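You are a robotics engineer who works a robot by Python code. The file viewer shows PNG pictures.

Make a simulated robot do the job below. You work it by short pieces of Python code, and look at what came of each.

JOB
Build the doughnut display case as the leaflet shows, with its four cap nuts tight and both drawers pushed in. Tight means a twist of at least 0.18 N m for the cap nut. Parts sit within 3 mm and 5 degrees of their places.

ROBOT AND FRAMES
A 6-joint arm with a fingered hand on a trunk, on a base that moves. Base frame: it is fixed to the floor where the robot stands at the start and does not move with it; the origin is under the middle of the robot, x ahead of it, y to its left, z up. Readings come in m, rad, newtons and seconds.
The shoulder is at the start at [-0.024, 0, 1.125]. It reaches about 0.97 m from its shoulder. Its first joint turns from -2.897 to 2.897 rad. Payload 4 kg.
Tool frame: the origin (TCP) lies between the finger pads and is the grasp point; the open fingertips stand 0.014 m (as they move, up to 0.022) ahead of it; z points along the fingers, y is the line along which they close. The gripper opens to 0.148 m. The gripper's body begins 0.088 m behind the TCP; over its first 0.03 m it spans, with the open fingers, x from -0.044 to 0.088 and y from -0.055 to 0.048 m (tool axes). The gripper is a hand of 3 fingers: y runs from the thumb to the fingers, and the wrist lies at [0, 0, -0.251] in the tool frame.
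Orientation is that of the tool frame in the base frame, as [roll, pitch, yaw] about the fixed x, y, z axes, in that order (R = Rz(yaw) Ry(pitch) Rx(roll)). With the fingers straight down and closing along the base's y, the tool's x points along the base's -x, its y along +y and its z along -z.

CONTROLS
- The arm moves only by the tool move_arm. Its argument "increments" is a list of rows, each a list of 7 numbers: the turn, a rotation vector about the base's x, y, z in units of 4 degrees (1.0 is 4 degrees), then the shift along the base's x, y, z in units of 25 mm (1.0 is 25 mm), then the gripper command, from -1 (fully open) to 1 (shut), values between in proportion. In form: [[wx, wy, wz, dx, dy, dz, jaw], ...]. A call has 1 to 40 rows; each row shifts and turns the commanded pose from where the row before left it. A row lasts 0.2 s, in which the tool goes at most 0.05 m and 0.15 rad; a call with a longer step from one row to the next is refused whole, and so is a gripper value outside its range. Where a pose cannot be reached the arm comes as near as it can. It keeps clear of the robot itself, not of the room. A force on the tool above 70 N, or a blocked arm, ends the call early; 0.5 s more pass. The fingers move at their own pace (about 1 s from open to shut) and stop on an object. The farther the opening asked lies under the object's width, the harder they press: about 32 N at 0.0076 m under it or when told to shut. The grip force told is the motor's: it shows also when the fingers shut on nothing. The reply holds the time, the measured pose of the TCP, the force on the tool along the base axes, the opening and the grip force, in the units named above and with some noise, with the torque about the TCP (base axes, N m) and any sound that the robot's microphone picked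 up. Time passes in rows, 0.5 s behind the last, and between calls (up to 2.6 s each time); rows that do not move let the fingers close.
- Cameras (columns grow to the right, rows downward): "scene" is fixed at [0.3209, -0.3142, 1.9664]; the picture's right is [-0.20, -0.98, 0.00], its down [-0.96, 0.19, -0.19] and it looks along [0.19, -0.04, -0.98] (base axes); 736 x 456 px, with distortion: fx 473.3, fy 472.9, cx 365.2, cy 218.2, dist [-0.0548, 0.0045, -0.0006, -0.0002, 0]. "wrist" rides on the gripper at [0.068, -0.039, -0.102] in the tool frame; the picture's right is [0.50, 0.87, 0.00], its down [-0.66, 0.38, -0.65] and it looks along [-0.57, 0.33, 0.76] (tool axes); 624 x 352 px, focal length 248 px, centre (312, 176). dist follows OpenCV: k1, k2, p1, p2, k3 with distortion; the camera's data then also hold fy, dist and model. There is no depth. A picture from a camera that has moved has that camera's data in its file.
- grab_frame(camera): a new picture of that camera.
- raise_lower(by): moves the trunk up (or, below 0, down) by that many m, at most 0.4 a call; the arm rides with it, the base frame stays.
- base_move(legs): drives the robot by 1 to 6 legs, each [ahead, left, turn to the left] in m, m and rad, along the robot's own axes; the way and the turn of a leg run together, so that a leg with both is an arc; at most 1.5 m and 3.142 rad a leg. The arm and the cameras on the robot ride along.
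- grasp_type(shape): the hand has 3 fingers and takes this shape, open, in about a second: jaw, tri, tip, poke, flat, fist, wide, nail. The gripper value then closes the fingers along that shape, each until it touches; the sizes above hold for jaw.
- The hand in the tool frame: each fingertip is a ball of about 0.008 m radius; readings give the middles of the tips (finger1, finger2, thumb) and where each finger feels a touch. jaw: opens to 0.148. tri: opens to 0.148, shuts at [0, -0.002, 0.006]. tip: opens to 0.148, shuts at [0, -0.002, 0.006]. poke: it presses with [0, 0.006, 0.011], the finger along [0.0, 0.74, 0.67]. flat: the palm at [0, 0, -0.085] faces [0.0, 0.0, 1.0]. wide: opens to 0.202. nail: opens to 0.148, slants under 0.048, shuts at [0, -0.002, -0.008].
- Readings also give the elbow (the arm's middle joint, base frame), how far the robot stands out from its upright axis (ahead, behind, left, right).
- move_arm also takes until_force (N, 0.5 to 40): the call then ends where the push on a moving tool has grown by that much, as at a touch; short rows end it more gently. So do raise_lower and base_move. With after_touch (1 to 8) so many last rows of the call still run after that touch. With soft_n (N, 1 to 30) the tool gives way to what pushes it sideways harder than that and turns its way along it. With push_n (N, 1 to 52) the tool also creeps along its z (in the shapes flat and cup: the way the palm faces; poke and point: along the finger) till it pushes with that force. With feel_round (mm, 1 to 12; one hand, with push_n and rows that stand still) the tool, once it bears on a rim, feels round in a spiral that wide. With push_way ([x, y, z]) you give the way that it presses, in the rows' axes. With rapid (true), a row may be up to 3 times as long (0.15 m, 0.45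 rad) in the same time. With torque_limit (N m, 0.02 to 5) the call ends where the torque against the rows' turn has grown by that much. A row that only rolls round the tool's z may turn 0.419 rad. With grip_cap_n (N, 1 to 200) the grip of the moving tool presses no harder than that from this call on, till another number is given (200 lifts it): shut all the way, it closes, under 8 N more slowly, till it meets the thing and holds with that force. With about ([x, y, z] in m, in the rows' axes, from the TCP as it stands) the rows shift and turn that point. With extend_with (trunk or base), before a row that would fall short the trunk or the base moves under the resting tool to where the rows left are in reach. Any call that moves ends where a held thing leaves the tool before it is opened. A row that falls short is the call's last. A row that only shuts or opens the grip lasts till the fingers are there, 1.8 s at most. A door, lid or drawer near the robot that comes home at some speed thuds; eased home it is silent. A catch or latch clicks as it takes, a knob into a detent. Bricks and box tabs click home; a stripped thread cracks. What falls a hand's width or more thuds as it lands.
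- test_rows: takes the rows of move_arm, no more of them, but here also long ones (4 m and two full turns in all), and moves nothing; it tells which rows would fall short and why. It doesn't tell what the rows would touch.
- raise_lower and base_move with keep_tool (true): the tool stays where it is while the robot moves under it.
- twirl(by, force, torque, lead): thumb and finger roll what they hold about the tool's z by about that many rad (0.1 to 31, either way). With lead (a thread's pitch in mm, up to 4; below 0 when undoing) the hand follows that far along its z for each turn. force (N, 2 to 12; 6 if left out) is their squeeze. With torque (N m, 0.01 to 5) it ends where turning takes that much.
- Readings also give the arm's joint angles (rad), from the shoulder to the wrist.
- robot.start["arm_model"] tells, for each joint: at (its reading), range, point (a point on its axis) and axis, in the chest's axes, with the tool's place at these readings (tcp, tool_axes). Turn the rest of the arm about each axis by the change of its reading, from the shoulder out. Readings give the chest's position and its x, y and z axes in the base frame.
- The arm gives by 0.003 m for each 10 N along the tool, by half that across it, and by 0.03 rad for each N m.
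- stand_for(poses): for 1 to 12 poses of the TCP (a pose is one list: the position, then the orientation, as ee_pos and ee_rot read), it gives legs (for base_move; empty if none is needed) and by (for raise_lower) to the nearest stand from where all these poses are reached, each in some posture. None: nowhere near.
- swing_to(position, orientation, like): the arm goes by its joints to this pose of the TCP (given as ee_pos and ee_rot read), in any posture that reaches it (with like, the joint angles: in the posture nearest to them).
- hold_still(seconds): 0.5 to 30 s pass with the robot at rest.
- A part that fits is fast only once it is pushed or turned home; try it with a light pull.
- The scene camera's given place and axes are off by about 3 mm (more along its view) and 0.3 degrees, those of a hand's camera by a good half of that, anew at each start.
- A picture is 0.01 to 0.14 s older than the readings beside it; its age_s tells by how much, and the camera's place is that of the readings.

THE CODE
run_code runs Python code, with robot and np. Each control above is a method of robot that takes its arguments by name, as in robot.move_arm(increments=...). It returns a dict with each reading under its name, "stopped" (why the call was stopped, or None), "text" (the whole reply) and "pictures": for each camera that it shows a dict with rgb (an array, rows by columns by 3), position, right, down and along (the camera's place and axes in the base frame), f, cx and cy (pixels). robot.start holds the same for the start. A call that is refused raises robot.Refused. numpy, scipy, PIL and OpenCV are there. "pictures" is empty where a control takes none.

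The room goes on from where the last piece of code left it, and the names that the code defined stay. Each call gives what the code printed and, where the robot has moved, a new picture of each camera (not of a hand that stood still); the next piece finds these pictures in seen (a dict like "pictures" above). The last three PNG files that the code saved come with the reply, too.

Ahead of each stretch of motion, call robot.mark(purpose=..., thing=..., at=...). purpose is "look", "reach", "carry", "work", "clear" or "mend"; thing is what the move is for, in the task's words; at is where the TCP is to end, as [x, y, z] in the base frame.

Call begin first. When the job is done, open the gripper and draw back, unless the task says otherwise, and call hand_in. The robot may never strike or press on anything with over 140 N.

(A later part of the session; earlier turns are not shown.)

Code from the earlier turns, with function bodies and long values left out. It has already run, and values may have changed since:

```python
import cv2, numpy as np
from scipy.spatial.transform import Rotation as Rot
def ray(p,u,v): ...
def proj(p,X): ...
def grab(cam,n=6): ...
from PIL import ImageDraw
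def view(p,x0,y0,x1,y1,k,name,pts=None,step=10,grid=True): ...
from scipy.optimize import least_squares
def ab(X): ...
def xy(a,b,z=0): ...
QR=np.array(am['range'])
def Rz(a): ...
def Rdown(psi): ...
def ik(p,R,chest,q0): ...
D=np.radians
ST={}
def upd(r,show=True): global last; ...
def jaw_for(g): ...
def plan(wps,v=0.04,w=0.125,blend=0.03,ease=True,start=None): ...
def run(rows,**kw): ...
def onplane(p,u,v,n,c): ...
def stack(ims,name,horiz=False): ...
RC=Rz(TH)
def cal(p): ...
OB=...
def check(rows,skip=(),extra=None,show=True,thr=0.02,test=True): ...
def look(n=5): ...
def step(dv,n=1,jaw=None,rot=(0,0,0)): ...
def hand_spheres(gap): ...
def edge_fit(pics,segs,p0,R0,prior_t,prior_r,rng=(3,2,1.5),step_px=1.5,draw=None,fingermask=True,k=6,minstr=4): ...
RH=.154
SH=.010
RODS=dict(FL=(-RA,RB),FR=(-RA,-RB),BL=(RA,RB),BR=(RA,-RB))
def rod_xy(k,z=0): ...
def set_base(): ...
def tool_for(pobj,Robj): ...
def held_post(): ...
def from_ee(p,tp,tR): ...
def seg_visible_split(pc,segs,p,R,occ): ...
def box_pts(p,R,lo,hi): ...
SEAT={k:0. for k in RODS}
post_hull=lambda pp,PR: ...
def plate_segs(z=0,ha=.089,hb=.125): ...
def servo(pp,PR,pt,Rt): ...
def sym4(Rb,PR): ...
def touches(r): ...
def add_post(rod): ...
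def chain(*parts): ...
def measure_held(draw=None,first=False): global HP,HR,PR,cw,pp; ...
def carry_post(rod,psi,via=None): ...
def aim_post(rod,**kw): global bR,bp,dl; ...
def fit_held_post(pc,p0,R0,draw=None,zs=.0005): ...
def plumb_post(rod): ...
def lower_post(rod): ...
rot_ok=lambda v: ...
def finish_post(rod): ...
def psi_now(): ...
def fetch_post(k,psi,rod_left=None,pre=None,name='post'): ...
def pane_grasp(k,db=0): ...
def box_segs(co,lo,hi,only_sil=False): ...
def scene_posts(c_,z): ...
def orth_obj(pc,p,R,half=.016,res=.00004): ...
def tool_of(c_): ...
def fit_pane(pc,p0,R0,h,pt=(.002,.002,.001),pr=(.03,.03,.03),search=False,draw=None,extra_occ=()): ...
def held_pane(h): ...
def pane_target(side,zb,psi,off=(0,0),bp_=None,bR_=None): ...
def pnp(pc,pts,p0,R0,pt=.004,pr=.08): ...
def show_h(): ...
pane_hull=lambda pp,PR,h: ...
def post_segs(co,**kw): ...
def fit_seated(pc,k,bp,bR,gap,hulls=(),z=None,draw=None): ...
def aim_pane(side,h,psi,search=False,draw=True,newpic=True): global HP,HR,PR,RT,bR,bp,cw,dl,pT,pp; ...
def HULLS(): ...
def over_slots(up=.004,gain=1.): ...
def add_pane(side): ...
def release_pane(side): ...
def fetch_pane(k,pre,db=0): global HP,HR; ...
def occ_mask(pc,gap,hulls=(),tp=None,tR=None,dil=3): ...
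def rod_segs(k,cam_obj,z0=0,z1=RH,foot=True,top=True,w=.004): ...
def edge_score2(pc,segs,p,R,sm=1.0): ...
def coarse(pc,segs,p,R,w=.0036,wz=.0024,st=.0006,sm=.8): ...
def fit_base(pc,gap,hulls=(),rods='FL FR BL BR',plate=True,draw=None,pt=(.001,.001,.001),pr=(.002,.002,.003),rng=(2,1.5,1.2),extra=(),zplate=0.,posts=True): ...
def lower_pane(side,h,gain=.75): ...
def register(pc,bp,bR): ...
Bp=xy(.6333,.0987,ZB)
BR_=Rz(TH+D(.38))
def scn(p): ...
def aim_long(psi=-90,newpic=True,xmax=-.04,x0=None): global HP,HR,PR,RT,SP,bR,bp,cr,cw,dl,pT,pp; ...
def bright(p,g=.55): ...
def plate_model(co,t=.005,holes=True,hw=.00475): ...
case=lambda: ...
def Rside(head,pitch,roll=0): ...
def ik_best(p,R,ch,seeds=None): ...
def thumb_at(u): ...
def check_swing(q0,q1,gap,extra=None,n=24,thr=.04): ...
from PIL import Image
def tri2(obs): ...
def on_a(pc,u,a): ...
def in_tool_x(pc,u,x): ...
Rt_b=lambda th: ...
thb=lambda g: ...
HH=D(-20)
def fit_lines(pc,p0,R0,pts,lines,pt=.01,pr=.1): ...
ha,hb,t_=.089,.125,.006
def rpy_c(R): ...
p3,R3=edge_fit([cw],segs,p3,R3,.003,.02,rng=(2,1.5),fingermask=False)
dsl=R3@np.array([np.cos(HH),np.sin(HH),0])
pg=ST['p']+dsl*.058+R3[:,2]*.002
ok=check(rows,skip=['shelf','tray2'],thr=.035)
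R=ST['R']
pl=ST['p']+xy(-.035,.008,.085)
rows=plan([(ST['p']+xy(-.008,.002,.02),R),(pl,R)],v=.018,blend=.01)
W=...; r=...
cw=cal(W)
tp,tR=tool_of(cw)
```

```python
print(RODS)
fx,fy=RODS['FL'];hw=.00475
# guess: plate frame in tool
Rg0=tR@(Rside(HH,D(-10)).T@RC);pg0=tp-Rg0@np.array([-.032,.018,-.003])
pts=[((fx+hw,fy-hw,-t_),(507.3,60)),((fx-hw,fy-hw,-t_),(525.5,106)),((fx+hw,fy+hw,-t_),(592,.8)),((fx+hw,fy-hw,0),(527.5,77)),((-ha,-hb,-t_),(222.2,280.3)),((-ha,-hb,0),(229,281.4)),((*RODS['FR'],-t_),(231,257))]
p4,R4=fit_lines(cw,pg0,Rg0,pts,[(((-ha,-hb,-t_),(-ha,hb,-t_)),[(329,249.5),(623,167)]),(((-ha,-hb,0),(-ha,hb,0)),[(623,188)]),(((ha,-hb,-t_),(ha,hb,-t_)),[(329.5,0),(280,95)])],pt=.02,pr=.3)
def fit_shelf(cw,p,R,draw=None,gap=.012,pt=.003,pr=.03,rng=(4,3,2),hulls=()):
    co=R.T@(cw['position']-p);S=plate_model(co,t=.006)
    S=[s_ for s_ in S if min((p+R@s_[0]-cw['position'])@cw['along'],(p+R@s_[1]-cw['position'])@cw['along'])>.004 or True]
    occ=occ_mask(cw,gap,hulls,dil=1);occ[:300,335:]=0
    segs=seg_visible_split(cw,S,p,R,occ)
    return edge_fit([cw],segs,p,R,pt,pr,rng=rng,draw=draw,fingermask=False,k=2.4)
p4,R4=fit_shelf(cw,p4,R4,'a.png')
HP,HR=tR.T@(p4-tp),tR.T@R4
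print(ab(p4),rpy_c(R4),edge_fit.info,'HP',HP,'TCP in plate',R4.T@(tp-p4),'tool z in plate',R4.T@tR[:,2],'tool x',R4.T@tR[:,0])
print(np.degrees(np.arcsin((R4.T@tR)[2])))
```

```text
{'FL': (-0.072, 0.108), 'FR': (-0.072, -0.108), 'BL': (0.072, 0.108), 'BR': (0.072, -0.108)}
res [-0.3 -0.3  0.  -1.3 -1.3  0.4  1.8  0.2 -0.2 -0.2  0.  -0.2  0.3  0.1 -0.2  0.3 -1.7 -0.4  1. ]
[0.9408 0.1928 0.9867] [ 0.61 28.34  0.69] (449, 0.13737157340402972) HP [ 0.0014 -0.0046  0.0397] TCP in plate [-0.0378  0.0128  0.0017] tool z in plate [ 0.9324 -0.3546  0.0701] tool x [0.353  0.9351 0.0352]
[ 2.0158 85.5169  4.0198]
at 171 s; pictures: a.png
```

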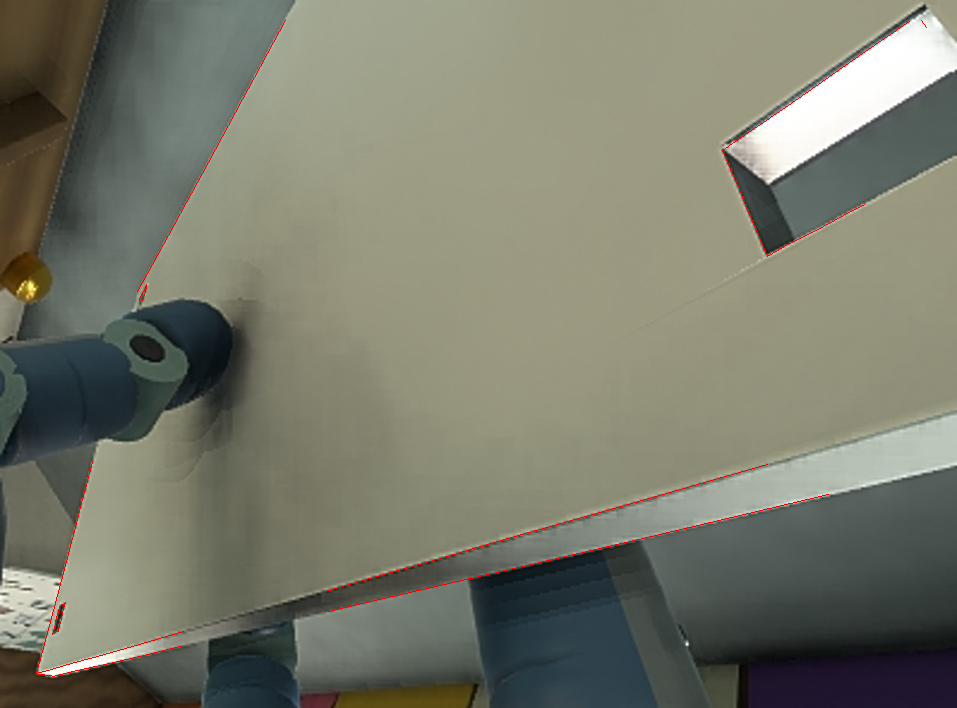

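```python
def held_plate(t=.006,n=(7,9),rad=.004):
    return np.array([[*(HP+HR@[x,y,-t/2]),rad] for x in np.linspace(-.086,.086,n[0]) for y in np.linspace(-.122,.122,n[1])])
OB.pop('shelf',None)
shelf_at=lambda z:tool_for(Bp+[0,0,z-Bp[2]],BR_)
pH,RH_=shelf_at(1.036+.006+.008)
pL,_=shelf_at(.950)
print(ab(pH),ab(pL),ik(pH,RH_,ST['ch'],ST['q']),ik(pL,RH_,ST['ch'],ST['q']))
Rm=lambda u:Rot.from_rotvec(Rot.from_matrix(RH_@ST['R'].T).as_rotvec()*u).as_matrix()@ST['R']
wps=[(xy(.84,.19,1.10),Rm(.35)),(xy(.74,.15,1.125),Rm(.75)),(np.r_[pH[:2],1.118],RH_),(pH,RH_)]
rows=plan(wps,v=.028,w=.06,blend=.03)
check(rows,extra=held_plate(),thr=.03)
rows2=plan(wps+[(pL,RH_)],v=.028,w=.06,blend=.03);check(rows2,thr=.03)
for z in(1.05,1.0,.95):
    p_,R_=shelf_at(z);print(z,ik(p_,R_,ST['ch'],check.q))
print(QR)
```

```text
[0.5954 0.1112 1.0517] [0.5954 0.1112 0.9517] (array([-0.9394,  0.6794,  0.    ,  2.5656,  1.3988, -1.8033,  0.2003]), np.float64(0.01552172830781878)) (array([-0.8881,  1.0157,  0.    ,  2.4872,  1.3529, -1.8589,  0.4436]), np.float64(1.060119365769186e-07))
rows 18 ik 0.0227 q [-0.94  0.68  0.    2.57  1.4  -1.8   0.2 ] step 0.11 | would fall short: row 13, 14, 15 (row 13: joint 3 at its end (1 is at the shoulder); short by 0.01 m and 0.0 rad; the last pose is in reach with the trunk moved by -0.25 m; with extend_with the robot looks for a place from which the rows are in reach) | near: {'wall': (26, 'held', 0), 'rodFL': (13, 'held', 17), 'rodFR': (13, 'held', 17), 'rodBL': (13, 'held', 17), 'rodBR': (13, 'held', 17)}
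rows 21 ik 0.0228 q [-0.89  1.02  0.    2.49  1.35 -1.86  0.44] step 0.11 | would fall short: row 13, 14, 15 (row 13: joint 3 at its end (1 is at the shoulder); short by 0.022 m and 0.017 rad; another posture of the arm reaches the last pose; with extend_with the robot looks for a place from which the rows are in reach) | near: {'counter': (28, 'cam', 20), 'rodFL': (15, 'cam', 15), 'base': (17, 'th', 20), 'setFL': (7, 'cam', 18), 'setL0': (28, 'cam', 18)}
1.05 (array([-0.9394,  0.6794,  0.    ,  2.5656,  1.3988, -1.8033,  0.2003]), np.float64(0.01552172830805533))
1.0 (array([-0.9099,  0.8461,  0.    ,  2.5656,  1.3557, -1.834 ,  0.3544]), np.float64(0.0017459587406796046))
0.95 (array([-0.8881,  1.0157,  0.    ,  2.4872,  1.3529, -1.8589,  0.4436]), np.float64(4.827293415199188e-10))
[[-2.8623  2.8623]
 [-1.4661  2.0595]
 [ 0.      0.    ]
 [ 0.0349  2.5656]
 [-2.8623  2.8623]
 [-2.0071  2.0071]
 [-3.002   3.002 ]]
at 171 s; pictures: scene, wrist
```

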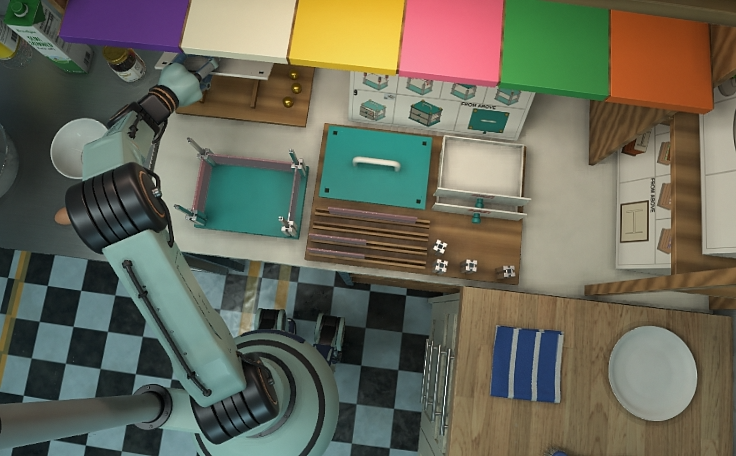

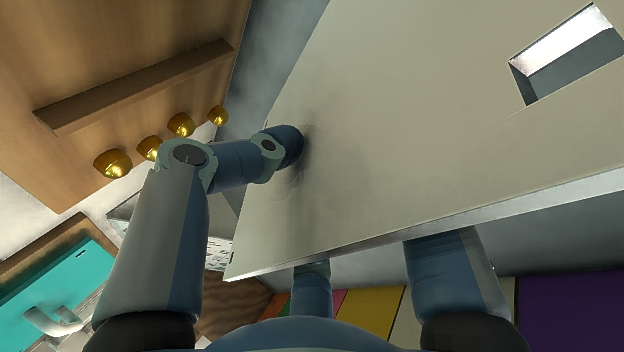

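```python
print(ab([0.2406,-0.0776,0]),ab(ST['ch'][0]))
for back in(.08,.11,.14):
    ch=(ST['ch'][0]-Rz(-.302)@[back,0,0],ST['ch'][1]);print('back',back)
    for z in(1.115,1.05,.95):
        p_,R_=shelf_at(z);q,e=ik(p_,R_,ch,np.array([-.9,.7,0,2.3,1.3,-1.6,0]));print('  shelf',z,q.round(2),round(e,4))
    for nm,P,ps in(('H',xy(.521,-.502,.935),-81),('BL',xy(.705,.207,1.118),0),('lid',xy(.737,-.186,.925),-90),('lid2',xy(.633,.099,1.1),-90)):
        q,e=ik(P,Rdown(D(ps)),ch,np.array([0,.5,0,1.3,0,1.2,1.]));print('  ',nm,q.round(2),round(e,4))
```

```text
[0.2528 0.0014 0.    ] [0.1995 0.0008 1.1294]
back 0.08
  shelf 1.115 [-0.73  0.39  0.    2.53  1.08 -1.66 -0.11] 0.0
  shelf 1.05 [-0.72  0.62  0.    2.49  1.09 -1.75  0.06] 0.0
  shelf 0.95 [-0.69  0.95  0.    2.35  1.1  -1.84  0.23] 0.0
   H [ 0.96  0.8   0.    1.26  0.13  1.02 -1.17] 0.0
   BL [-0.36  0.49  0.    1.18 -0.05  1.35 -1.18] 0.0
   lid [ 0.33  0.74  0.    1.3   0.05  0.97 -0.34] 0.0
   lid2 [-0.2   0.22  0.    1.66 -0.03  1.13  0.23] 0.0
back 0.11
  shelf 1.115 [-0.67  0.41  0.    2.46  1.02 -1.62 -0.15] 0.0
  shelf 1.05 [-0.65  0.62  0.    2.42  1.02 -1.71 -0.  ] 0.0
  shelf 0.95 [-0.63  0.94  0.    2.29  1.03 -1.81  0.16] 0.0
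   H [ 0.92  0.85  0.    1.15  0.12  1.07 -1.12] 0.0
   BL [-0.35  0.59  0.    1.01 -0.05  1.42 -1.21] 0.0
   lid [ 0.31  0.82  0.    1.14  0.05  1.05 -0.32] 0.0
   lid2 [-0.19  0.3   0.    1.54 -0.03  1.17  0.21] 0.0
back 0.14
  shelf 1.115 [-0.62  0.43  0.    2.38  0.97 -1.58 -0.19] 0.0
  shelf 1.05 [-0.6   0.63  0.    2.35  0.96 -1.67 -0.05] 0.0
  shelf 0.95 [-0.58  0.93  0.    2.23  0.96 -1.77  0.1 ] 0.0
   H [ 0.89  0.9   0.    1.03  0.11  1.13 -1.08] 0.0
   BL [-0.33  0.71  0.    0.79 -0.04  1.52 -1.23] 0.0
   lid [ 0.3   0.92  0.    0.95  0.04  1.15 -0.3 ] 0.0
   lid2 [-0.18  0.38  0.    1.41 -0.02  1.22  0.2 ] 0.0
at 171 s; pictures: none, as the robot has not moved
```

```python
wps=[(xy(.86,.19,1.095),Rm(.35)),(xy(.77,.135,1.13),RH_)]
rows=plan(wps,v=.026,w=.07,blend=.03)
if check(rows,extra=held_plate(),thr=.03):
    robot.mark(purpose='carry',thing='shelf',at=list(pL))
    r=run(rows)
    r=upd(robot.base_move(legs=[[-.10,0,0]]));print(r['robot x, y, heading'] if 'robot x, y, heading' in r else [k for k in r]);print(touches(r))
    W=look();SP=grab('scene',6)
```

```text
rows 10 ik 0.0 q [-0.61  0.44  0.    2.26  0.96 -1.51 -0.29] step 0.1 | every row is in reach | near: {'wall': (25, 'held', 0)}
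t 173.3 stop None | ab [0.7699 0.1349 1.1301] F [-0.7, -0.3, -2.9] T [0.04, 0.07, -0.01] gap 0.0203 grip 31.9
t 174.8 stop None | ab [0.6698 0.1352 1.1297] F [-0.3, 0.3, -3.1] T [0.08, 0.08, 0.02] gap 0.0203 grip 32.0
[0.1429, -0.0447, -0.301]
['fingertips: [[0.0066, 0.0044, 0.0003], [-0.0043, 0.0046, -0.0001], [0.0007, -0.0117, 0.0029]]', 'touch: [-, -, [0.0004, -0.007, 0.0034]]']
cam in tool [ 0.0667 -0.0379 -0.1023] [-0.18  0.1  -0.09]
at 175 s; pictures: scene, wrist
```

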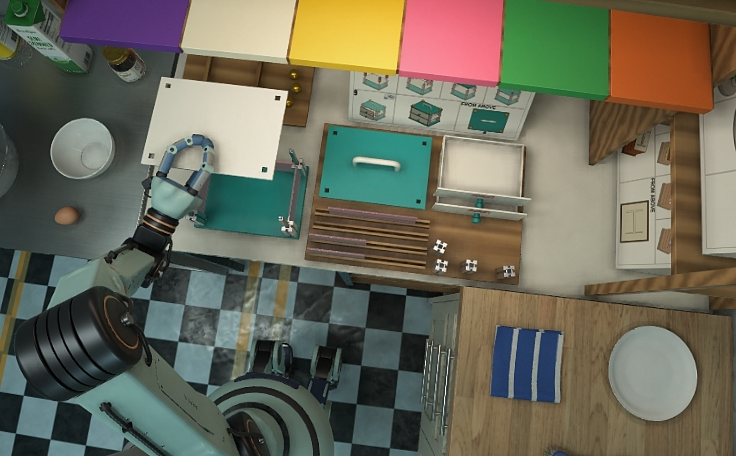

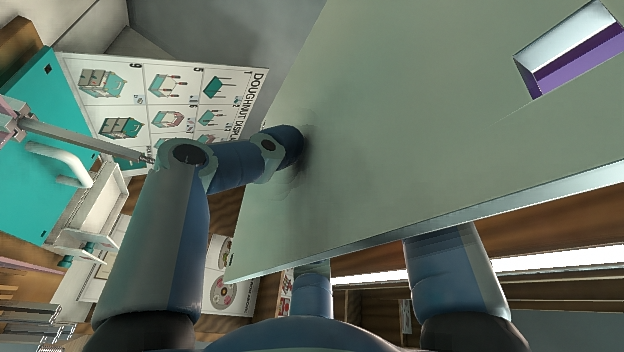

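```python
cw=cal(W);tp,tR=tool_of(cw)
p4,R4=fit_shelf(cw,tp+tR@HP,tR@HR,'a.png',rng=(7,5,3,2))
HP,HR=tR.T@(p4-tp),tR.T@R4
print(ab(p4),rpy_c(R4),edge_fit.info,'HP',HP,'TCP in plate',R4.T@(tp-p4))
cs=scn(SP);co=R4.T@(cs['position']-p4)
def hand_hull(p,R,gap):
    S,N=hand_spheres(gap);X=S[:,:3]@R.T+p;return np.vstack([X+d_*S[:,3:4] for d_ in np.vstack([np.eye(3),-np.eye(3)])])
segs=seg_visible_split(cs,plate_model(co,t=.006),p4,R4,occ_mask(cs,None,[hand_hull(tp,tR,.012)],dil=2))
p5,R5=edge_fit([cs],segs,p4,R4,(.003,.003,.002),(.004,.004,.02),rng=(2,1.5),draw='b.png')
print('scene',ab(p5),rpy_c(R5),edge_fit.info)
```

```text
[0.7057 0.1206 1.1291] [-0.29  0.54 -0.59] (464, 0.11052925824554903) HP [ 0.0009 -0.0054  0.0393] TCP in plate [-0.0376  0.0125  0.0021]
scene [0.7046 0.1215 1.1278] [-0.23  0.58 -0.35] (326, 0.2543811395727507)
at 175 s; pictures: a.png, b.png
```

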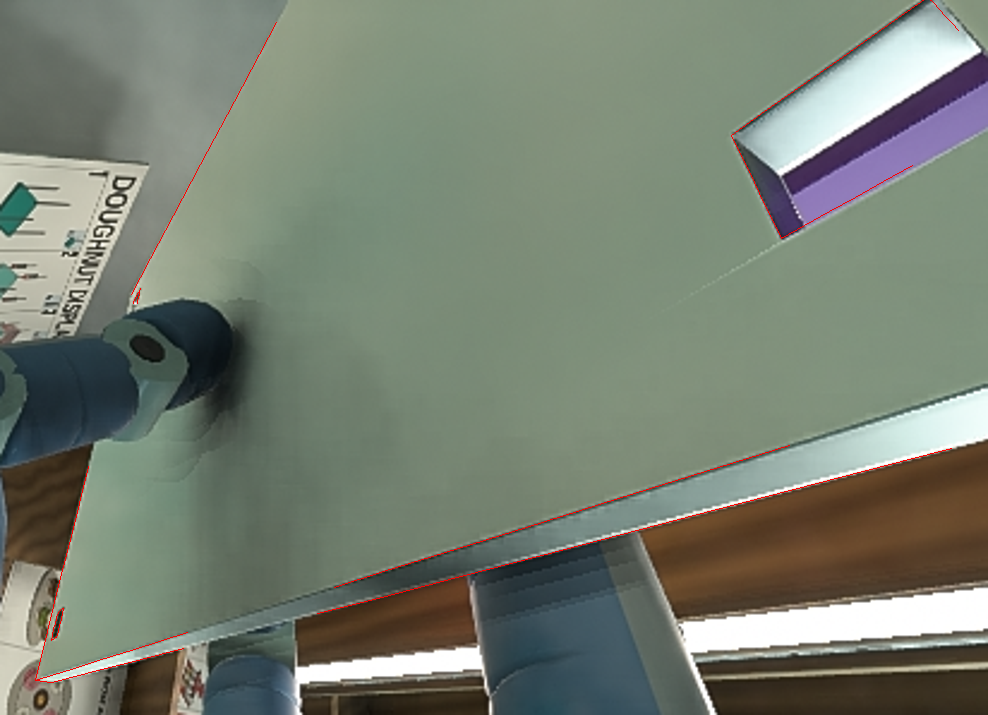

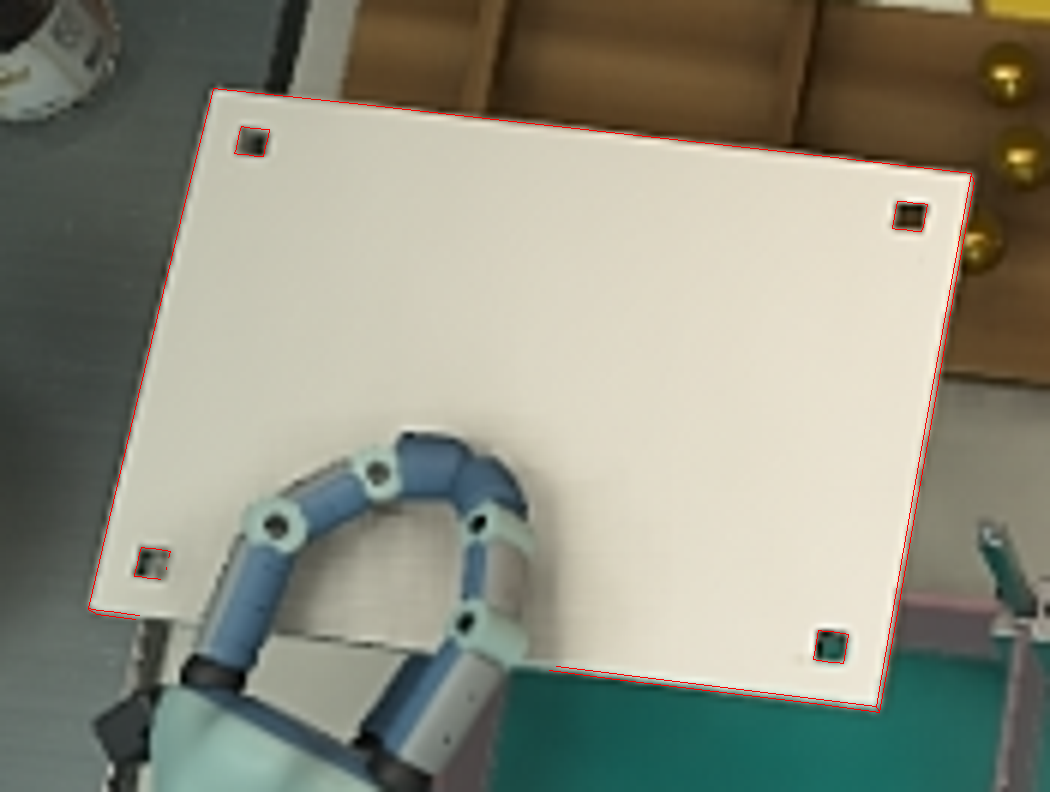

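```python
pm=(p4+p5)/2;Rmn=Rot.from_rotvec(Rot.from_matrix(R5@R4.T).as_rotvec()/2).as_matrix()@R4
pt_,Rt_=servo(pm,Rmn,Bp+[0,0,RH+SH+.006+.006],BR_)
rows=plan([(np.r_[pt_[:2],1.122],Rt_),(pt_,Rt_)],v=.022,blend=.02)
if check(rows,extra=held_plate(),thr=.025):
    r=run(rows);W=look();SP=grab('scene',8)
    cw=cal(W);tp,tR=tool_of(cw)
    p4,R4=fit_shelf(cw,tp+tR@HP,tR@HR,'a.png',rng=(4,3,2))
    print(ab(p4),rpy_c(R4),edge_fit.info,'HP',tR.T@(p4-tp))
```

```text
rows 9 ik 0.0 q [-0.66  0.64  0.    2.44  1.02 -1.75  0.03] step 0.07 | every row is in reach | near: {'rodFL': (12, 'held', 8), 'rodFR': (10, 'held', 8), 'rodBL': (12, 'held', 8), 'rodBR': (10, 'held', 8)}
t 176.8 stop None | ab [0.5981 0.1123 1.0497] F [-0.3, 0.1, -3.1] T [0.06, 0.08, -0.03] gap 0.0203 grip 32.2
cam in tool [ 0.0674 -0.0395 -0.1026] [-0.16 -0.04 -0.01]
[0.6346 0.0986 1.0476] [0.28 0.22 0.08] (451, 0.14479696712629067) HP [ 0.0008 -0.0053  0.0396]
at 177 s; pictures: scene, wrist, a.png
```

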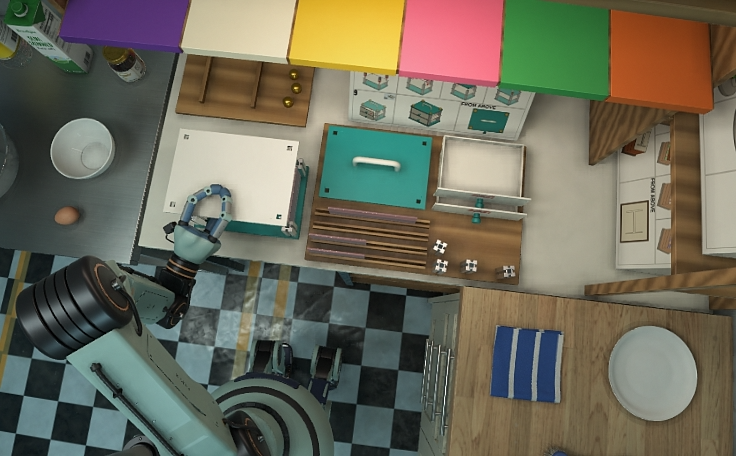

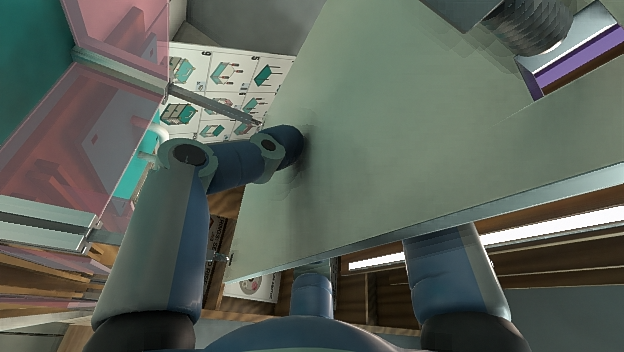

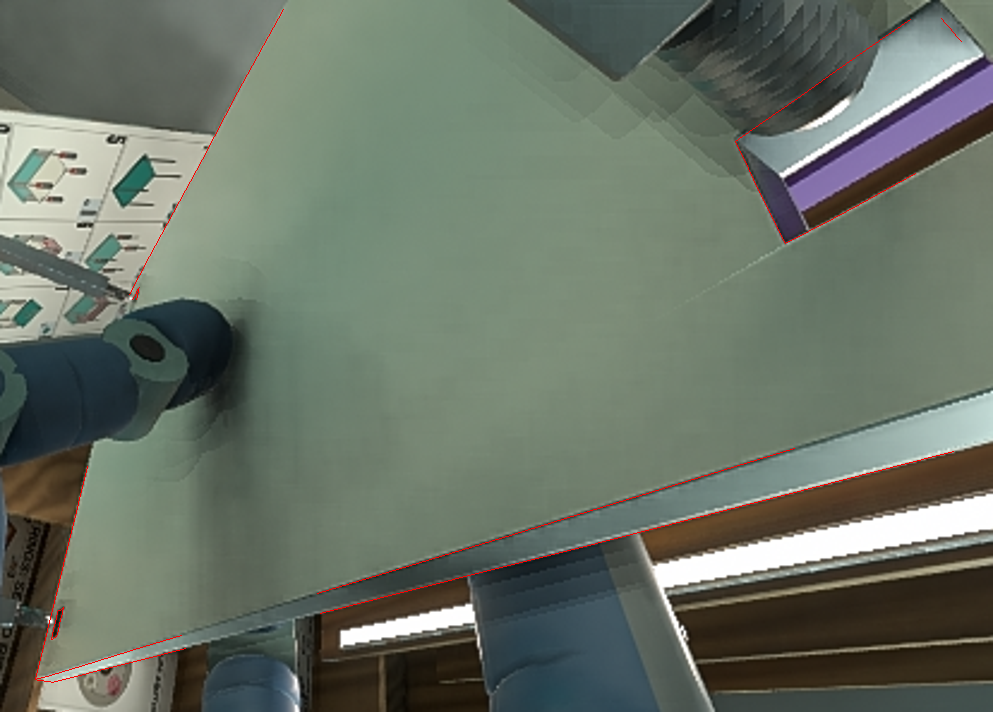

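```python
def rods_fit(cw,p0,R0,draw=None,rng=(3,2,1.5),pt=.002,pr=(.004,.004,.01),ztop=None):
    co=R0.T@(cw['position']-p0);occ=occ_mask(cw,.012,dil=1);occ[:300,335:]=0;segs=[]
    for k in('FL','FR','BR'):
        S=rod_segs(k,co,z0=SEAT[k]+.001,foot=False)
        if ztop is not None:
            S=[(A,B if B[2]<=ztop else A+(B-A)*(ztop-A[2])/(B[2]-A[2])) for A,B in S if A[2]<ztop-.001]
        if k=='FL':
            S=[(A+(B-A)*max(0,(co[2]+.012-A[2])/(B[2]-A[2])),B) if abs(B[2]-A[2])>.02 else (A,B) for A,B in S]
        segs+=S
    segs=seg_visible_split(cw,segs,p0,R0,occ)
    return edge_fit([cw],segs,p0,R0,pt,pr,rng=rng,draw=draw,fingermask=False,k=2.4),segs
co=BR_.T@(cw['position']-Bp);print(co)
G=np.clip((W['rgbf']/255)**.7*290,0,255).astype(np.uint8)
S=sum([rod_segs(k,co,z0=.072 if k!='FL' else .145,foot=False) for k in('FL','FR','BR')],[])
im=Image.fromarray(G).resize((624*3,352*3),Image.BICUBIC);d_=ImageDraw.Draw(im)
for A,B in S: d_.line([tuple((proj(cw,Bp+BR_@X)+.5)*3) for X in(A,B)],fill=(255,0,0))
im.crop((400,0,1872,900)).save('a.png')
view(G,400,0,624,110,7,'b.png')
```

```text
[-0.1041  0.1128  0.1329]
at 177 s; pictures: a.png, b.png
```

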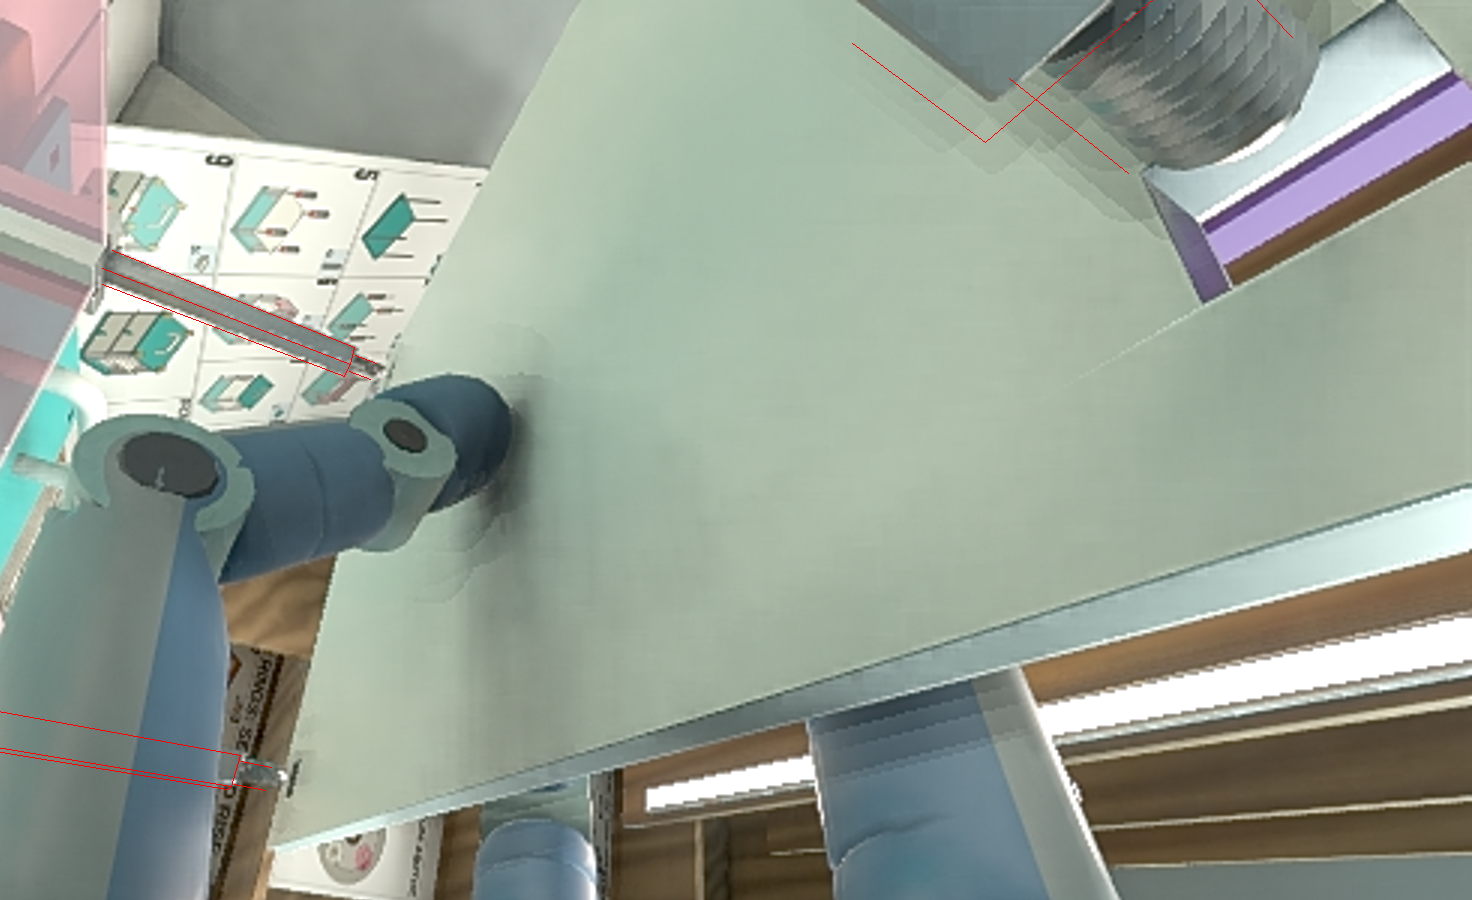

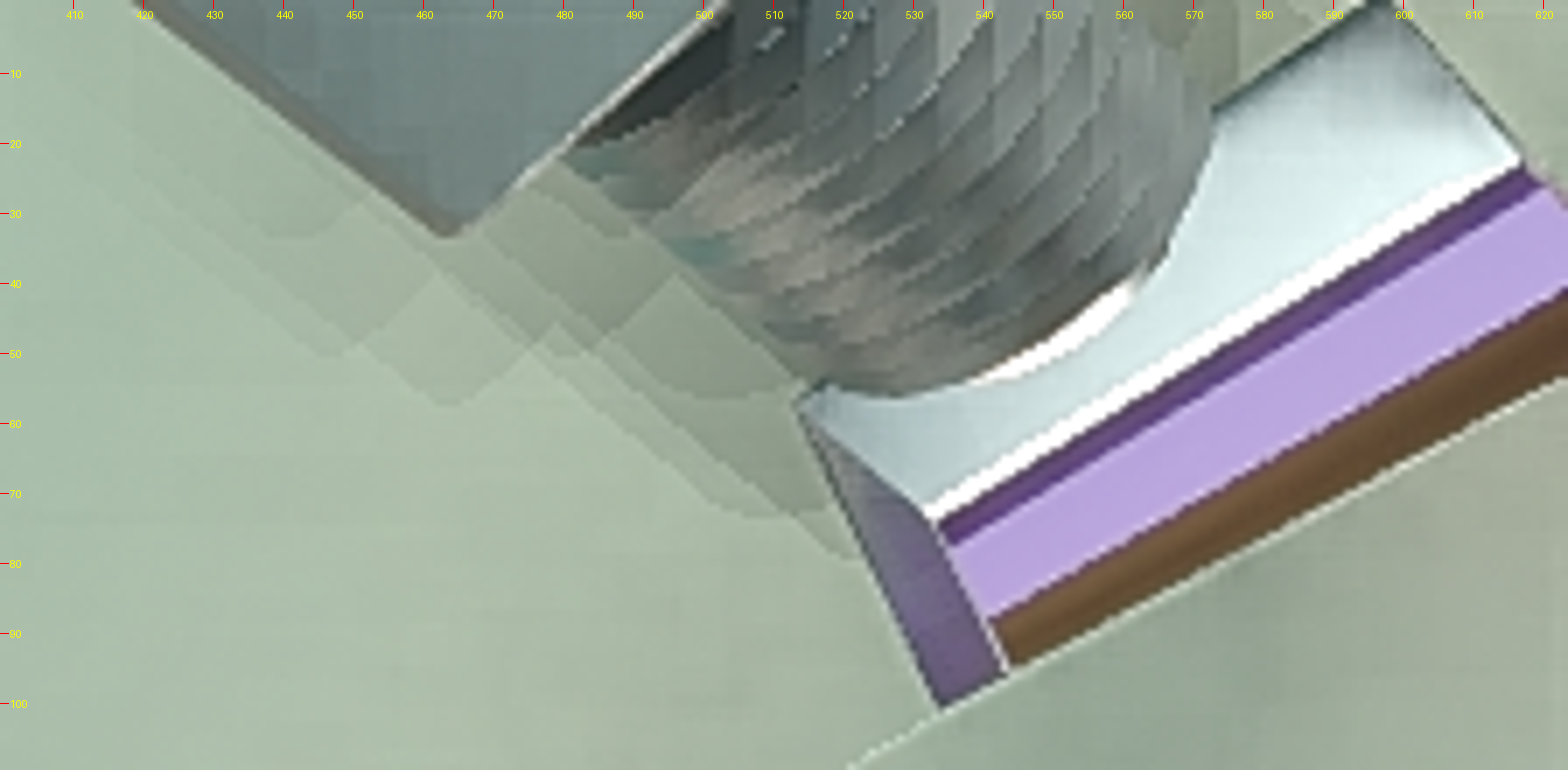

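```python
cs=scn(SP);co=R4.T@(cs['position']-p4)
segs=seg_visible_split(cs,plate_model(co,t=.006),p4,R4,occ_mask(cs,None,[hand_hull(tp,tR,.012)],dil=2))
p5,R5=edge_fit([cs],segs,p4,R4,(.003,.003,.001),(.003,.003,.02),rng=(2,1.5))
print('scene',ab(p5),rpy_c(R5),edge_fit.info)
view(G,225,105,285,140,16,'a.png',step=5);view(G,195,235,255,280,16,'b.png',step=5)
cFL=np.array([*RODS['FL'],0])
def circ_res(pc,c,n,rad,us):
    out=[]
    for u in us:
        X=onplane(pc,u[0],u[1],n,c@n);out.append((np.linalg.norm(X-c)-rad)/.00012)
    return out
def f(x):
    p=Bp+x[:3];R=Rot.from_rotvec(x[3:6]).as_matrix()@BR_;e=[];o=cw['position']
    def line(A,B,us,off=0):
        A=p+R@np.array(A);B=p+R@np.array(B);n=np.cross(A-o,B-o);n/=np.linalg.norm(n)
        return [(ray(cw,*u)[1]@n+off/np.linalg.norm((A+B)/2-o))*cw['f']/.7 for u in us]
    w=.004
    e+=line(cFL+[-w,-w,.14],cFL+[-w,-w,RH],[(418,0),(460,32)])
    e+=line(cFL+[-w,-w,RH],cFL+[-w,w,RH],[(466,33),(504.5,0)])
    v=(R.T@(o-p)-cFL)[:2];dn=np.linalg.norm(v);v/=dn;nn=np.array([-v[1],v[0]]);al=.003/dn
    tg=np.r_[.003*(nn*np.sqrt(1-al*al)+v*al),0]
    e+=line(cFL+tg+[0,0,RH],cFL+tg+[0,0,RH+.01],[(480,22.5),(513,52)])
    e+=circ_res(cw,p+R@(cFL+[0,0,RH+x[6]]),R[:,2],.003,[(524,56),(540,53.3),(550,47.5),(560,40),(566,33),(570,25),(572.5,16)])
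    return np.r_[e,x[:3]/.003,x[3:6]/.003,(x[6]-.011)/.003]
r_=least_squares(f,np.r_[np.zeros(6),.011]);print(r_.fun.round(1),r_.x[6]);pb_=Bp+r_.x[:3];Rb_=Rot.from_rotvec(r_.x[3:6]).as_matrix()@BR_
print('FL rod top in plate frame - hole',R4.T@(pb_+Rb_@(cFL+[0,0,RH])-p4)-cFL, ab(pb_))
```

```text
scene [0.6332 0.0993 1.0459] [0.07 0.27 0.38] (308, 0.1918405163489855)
[-0.1 -0.3 -0.4  0.4 -0.3  1.  -0.5  0.3 -0.1  0.4  0.  -0.7  0.2  0.9 -0.2  0.3  0.3  0.1 -0.1 -0. ] 0.010915543261166326
FL rod top in plate frame - hole [ 0.0009 -0.0001 -0.0215] [0.6359 0.099  0.8728]
at 177 s; pictures: a.png, b.png
```

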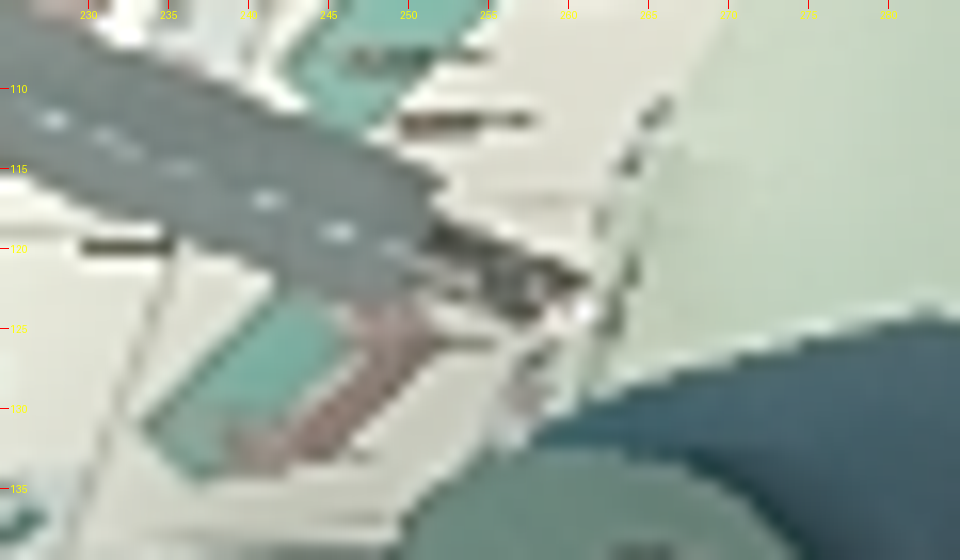

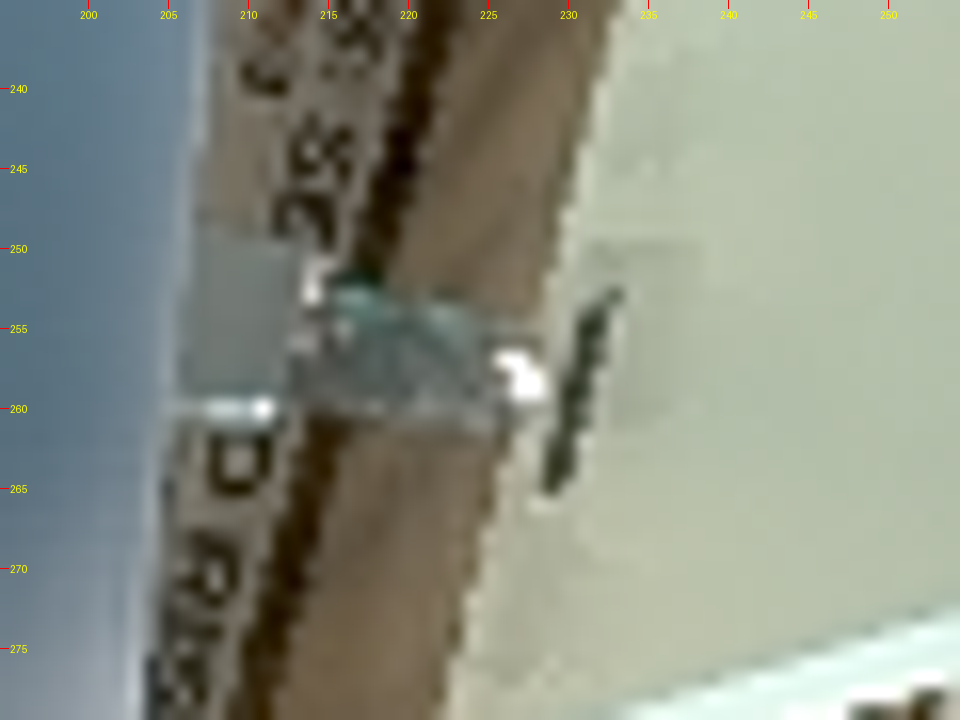

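```python
r=run(step(xy(.0004,0,-.003))+step([0,0,-.0095],4),until_force=4);print(touches(r))
W=look();cw=cal(W);tp,tR=tool_of(cw)
p4,R4=fit_shelf(cw,tp+tR@HP,tR@HR,None,rng=(4,3,2));print(ab(p4),rpy_c(R4),edge_fit.info,'HP',tR.T@(p4-tp))
G=np.clip((W['rgbf']/255)**.7*290,0,255).astype(np.uint8)
view(G,430,0,624,120,7,'b.png')
view(G,235,100,285,140,14,'t1.png',step=5);view(G,200,235,250,275,14,'t2.png',step=5);stack([Image.open('t1.png'),Image.open('t2.png')],'a.png',True)
```

```text
t 178.2 stop None | ab [0.5993 0.1113 1.0367] F [-0.5, -0.2, -2.5] T [0.06, 0.07, 0.0] gap 0.0203 grip 31.7
['fingertips: [[0.0066, 0.0044, 0.0003], [-0.0043, 0.0046, -0.0001], [0.0007, -0.0117, 0.0029]]', 'touch: [-, -, [-0.0002, -0.0081, 0.0031]]']
cam in tool [ 0.0674 -0.0383 -0.1032] [-0.1  -0.09 -0.02]
[0.6352 0.0979 1.0356] [0.27 0.3  0.08] (403, 0.15822427227064728) HP [ 0.0008 -0.0053  0.0396]
at 178 s; pictures: scene, wrist, t1.png, t2.png, a.png
```

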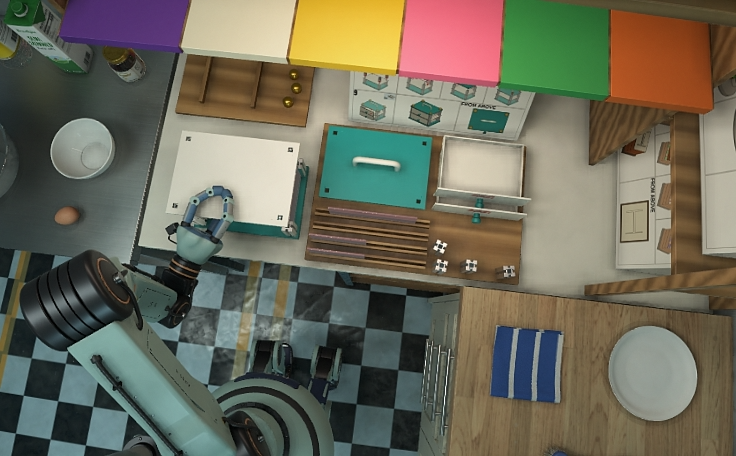

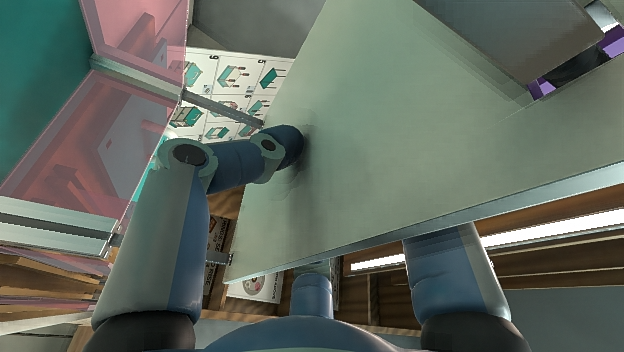

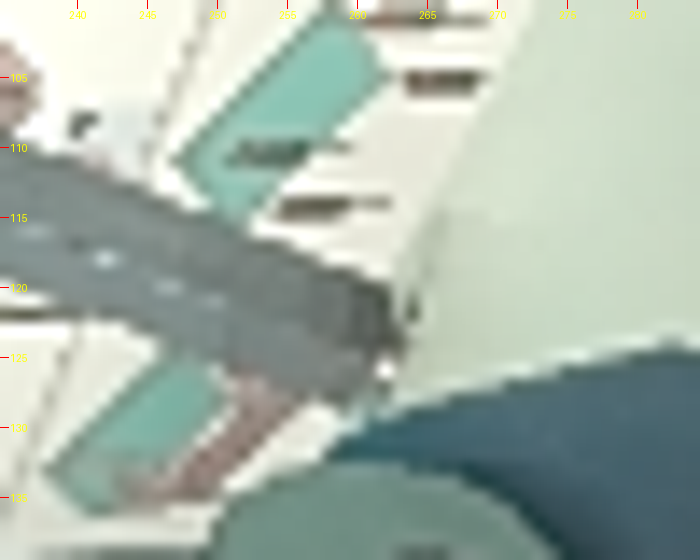

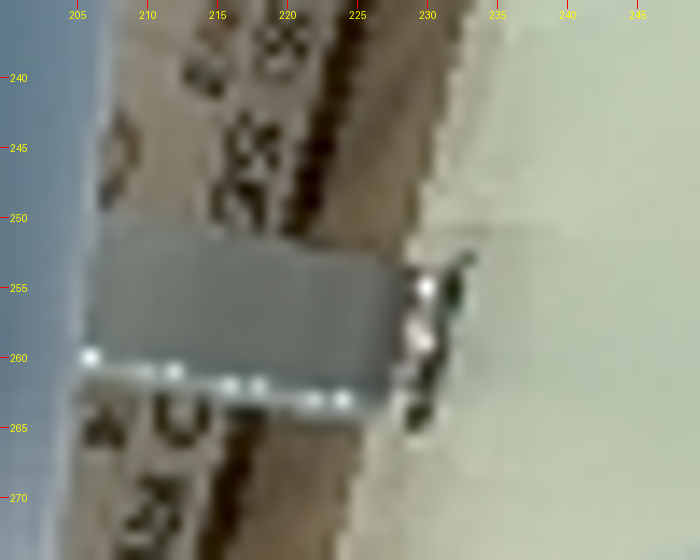

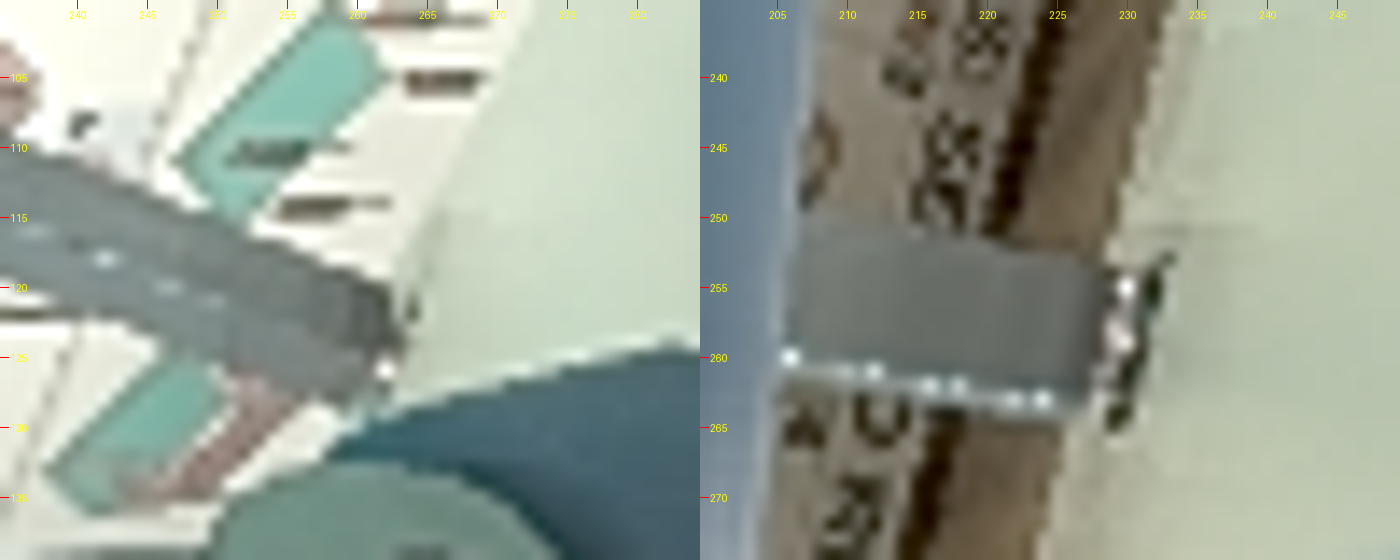

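```python
def rod_rel(cw,p,R,k,zs=(-.03,),x0=(0,0,-.009),rng=(5,3,2),draw=None,top=True,length=.05):
    c=np.array([*RODS[k],0.]);pr_=p+R@(c+np.array(x0));co=BR_.T@(cw['position']-pr_);w=.004
    S=box_segs(co,(-w,-w,-length),(w,w,0))
    S=[(A,B) for A,B in S if B[2]>-length+1e-6 and (top or A[2]<-1e-6)]
    S=[(A+(B-A)*max(0,(co[2]+.01-A[2])/(B[2]-A[2])),B) if k=='FL' and B[2]-A[2]>.01 else (A,B) for A,B in S]
    occ=occ_mask(cw,.012,dil=1);occ[:300,335:]=0
    S=seg_visible_split(cw,S,pr_,BR_,occ)
    q_,Q_=edge_fit([cw],S,pr_,BR_,(.001,.001,.002),(.002,.002,.003),rng=rng,draw=draw,fingermask=False,k=5)
    return (R.T@(q_-p)-c)*1e3,edge_fit.info
print('FL',rod_rel(cw,p4,R4,'FL',x0=(.0003,.0005,-.0095),rng=(8,5,3,2),draw='a.png'))
print('FR',rod_rel(cw,p4,R4,'FR',x0=(0,0,-.008),rng=(2,1.5)))
print('BR',rod_rel(cw,p4,R4,'BR',x0=(0,0,-.008),rng=(2,1.5)))
```

```text
FL (array([-0.17  , -0.4745, -8.9962]), (60, 0.1169543058507641))
FR (array([ 0.0851, -0.3242, -8.3616]), (33, 0.16373445845606366))
BR (array([ 0.506 , -0.6874, -7.4026]), (82, 0.27357391547950743))
at 178 s; pictures: a.png
```

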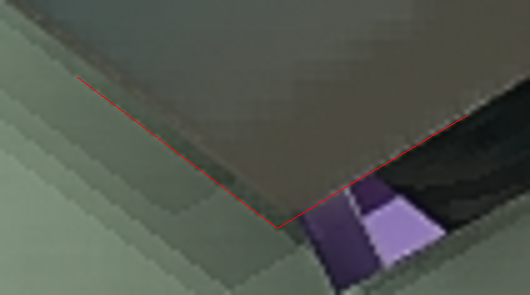

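```python
r=run(step(xy(.0001,-.0002,-.010),5),until_force=3.5);print(touches(r))
W=look();cw=cal(W);tp,tR=tool_of(cw)
p4,R4=fit_shelf(cw,tp+tR@HP,tR@HR,None,rng=(4,3,2));print(ab(p4),rpy_c(R4),edge_fit.info,'HP',tR.T@(p4-tp),np.degrees(Rot.from_matrix(tR.T@R4@HR.T).as_rotvec()))
```

```text
t 179.5 stop None | ab [0.5983 0.1121 1.0275] F [-1.3, 0.5, -2.7] T [0.1, 0.15, -0.02] gap 0.0203 grip 31.6
['fingertips: [[0.0066, 0.0044, 0.0003], [-0.0043, 0.0046, -0.0001], [0.0007, -0.0117, 0.0029]]', 'touch: [-, -, [0.0001, -0.0079, 0.0036]]']
cam in tool [ 0.0664 -0.0397 -0.1029] [-0.13 -0.16 -0.  ]
[0.6342 0.0974 1.0249] [0.32 0.3  0.06] (394, 0.13922240250835086) HP [ 0.0008 -0.0053  0.0396] [ 0.2964 -0.0404  0.0673]
at 180 s; pictures: scene, wrist
```

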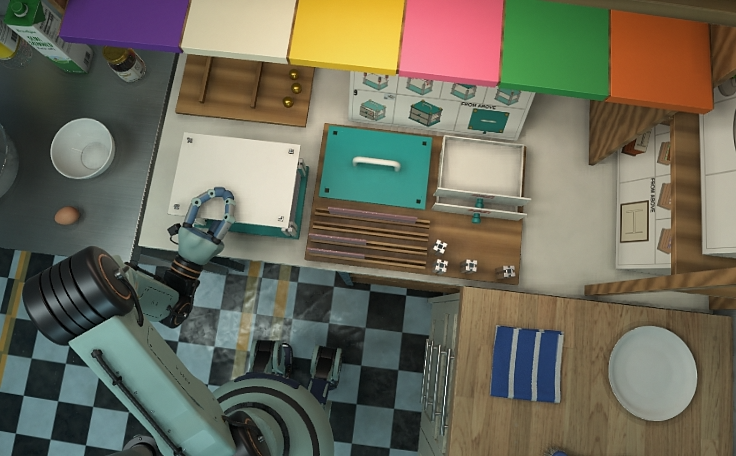

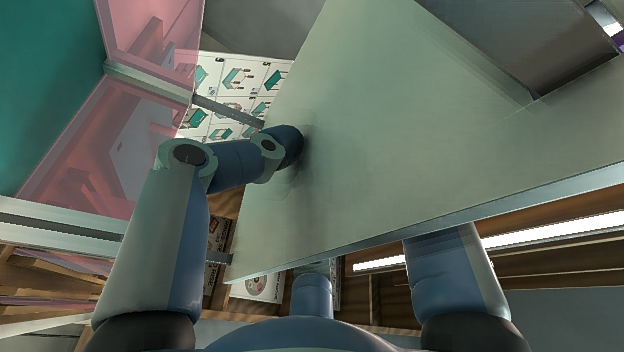

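```python
rows=plan([(ST['p']+[0,0,-.0775],None)],v=.0052,ease=False)
check(rows,thr=.03)
r=run(rows,until_force=4);print(touches(r))
W=look();cw=cal(W);tp,tR=tool_of(cw)
p4,R4=fit_shelf(cw,tp+tR@HP,tR@HR,None,rng=(4,3,2));print(ab(p4),rpy_c(R4),edge_fit.info,'HP',tR.T@(p4-tp),np.degrees(Rot.from_matrix(tR.T@R4@HR.T).as_rotvec()))
```

```text
rows 15 ik 0.0 q [-0.63  0.96  0.    2.31  1.03 -1.84  0.19] step 0.02 | every row is in reach | near: {'counter': (25, 'cam', 14), 'rodFL': (13, 'cam', 0), 'base': (15, 'th', 14), 'setFL': (4, 'cam', 7), 'setL0': (25, 'cam', 7)}
t 183.4 stop stopped in row 15: the force on the tool changed by as much as was asked; the commanded pose now lies on the row's line, as far along as the tool got | ab [0.5979 0.1107 0.9522] F [-0.2, 0.0, -0.9] T [-0.04, -0.1, -0.02] gap 0.0174 grip 31.9
['fingertips: [[0.0055, 0.0035, 0.001], [-0.0031, 0.0033, 0.0006], [0.0003, -0.0102, 0.0024]]', 'touch: [-, -, [-0.0001, -0.0072, 0.0019]]']
cam in tool [ 0.0685 -0.0384 -0.1036] [-0.15 -0.06 -0.06]
[0.6348 0.0986 0.9518] [-0.62  0.45  0.3 ] (347, 0.2848839708085729) HP [ 0.0014 -0.0048  0.0405] [ 0.4412  0.126  -0.8679]
at 183 s; pictures: scene, wrist
```

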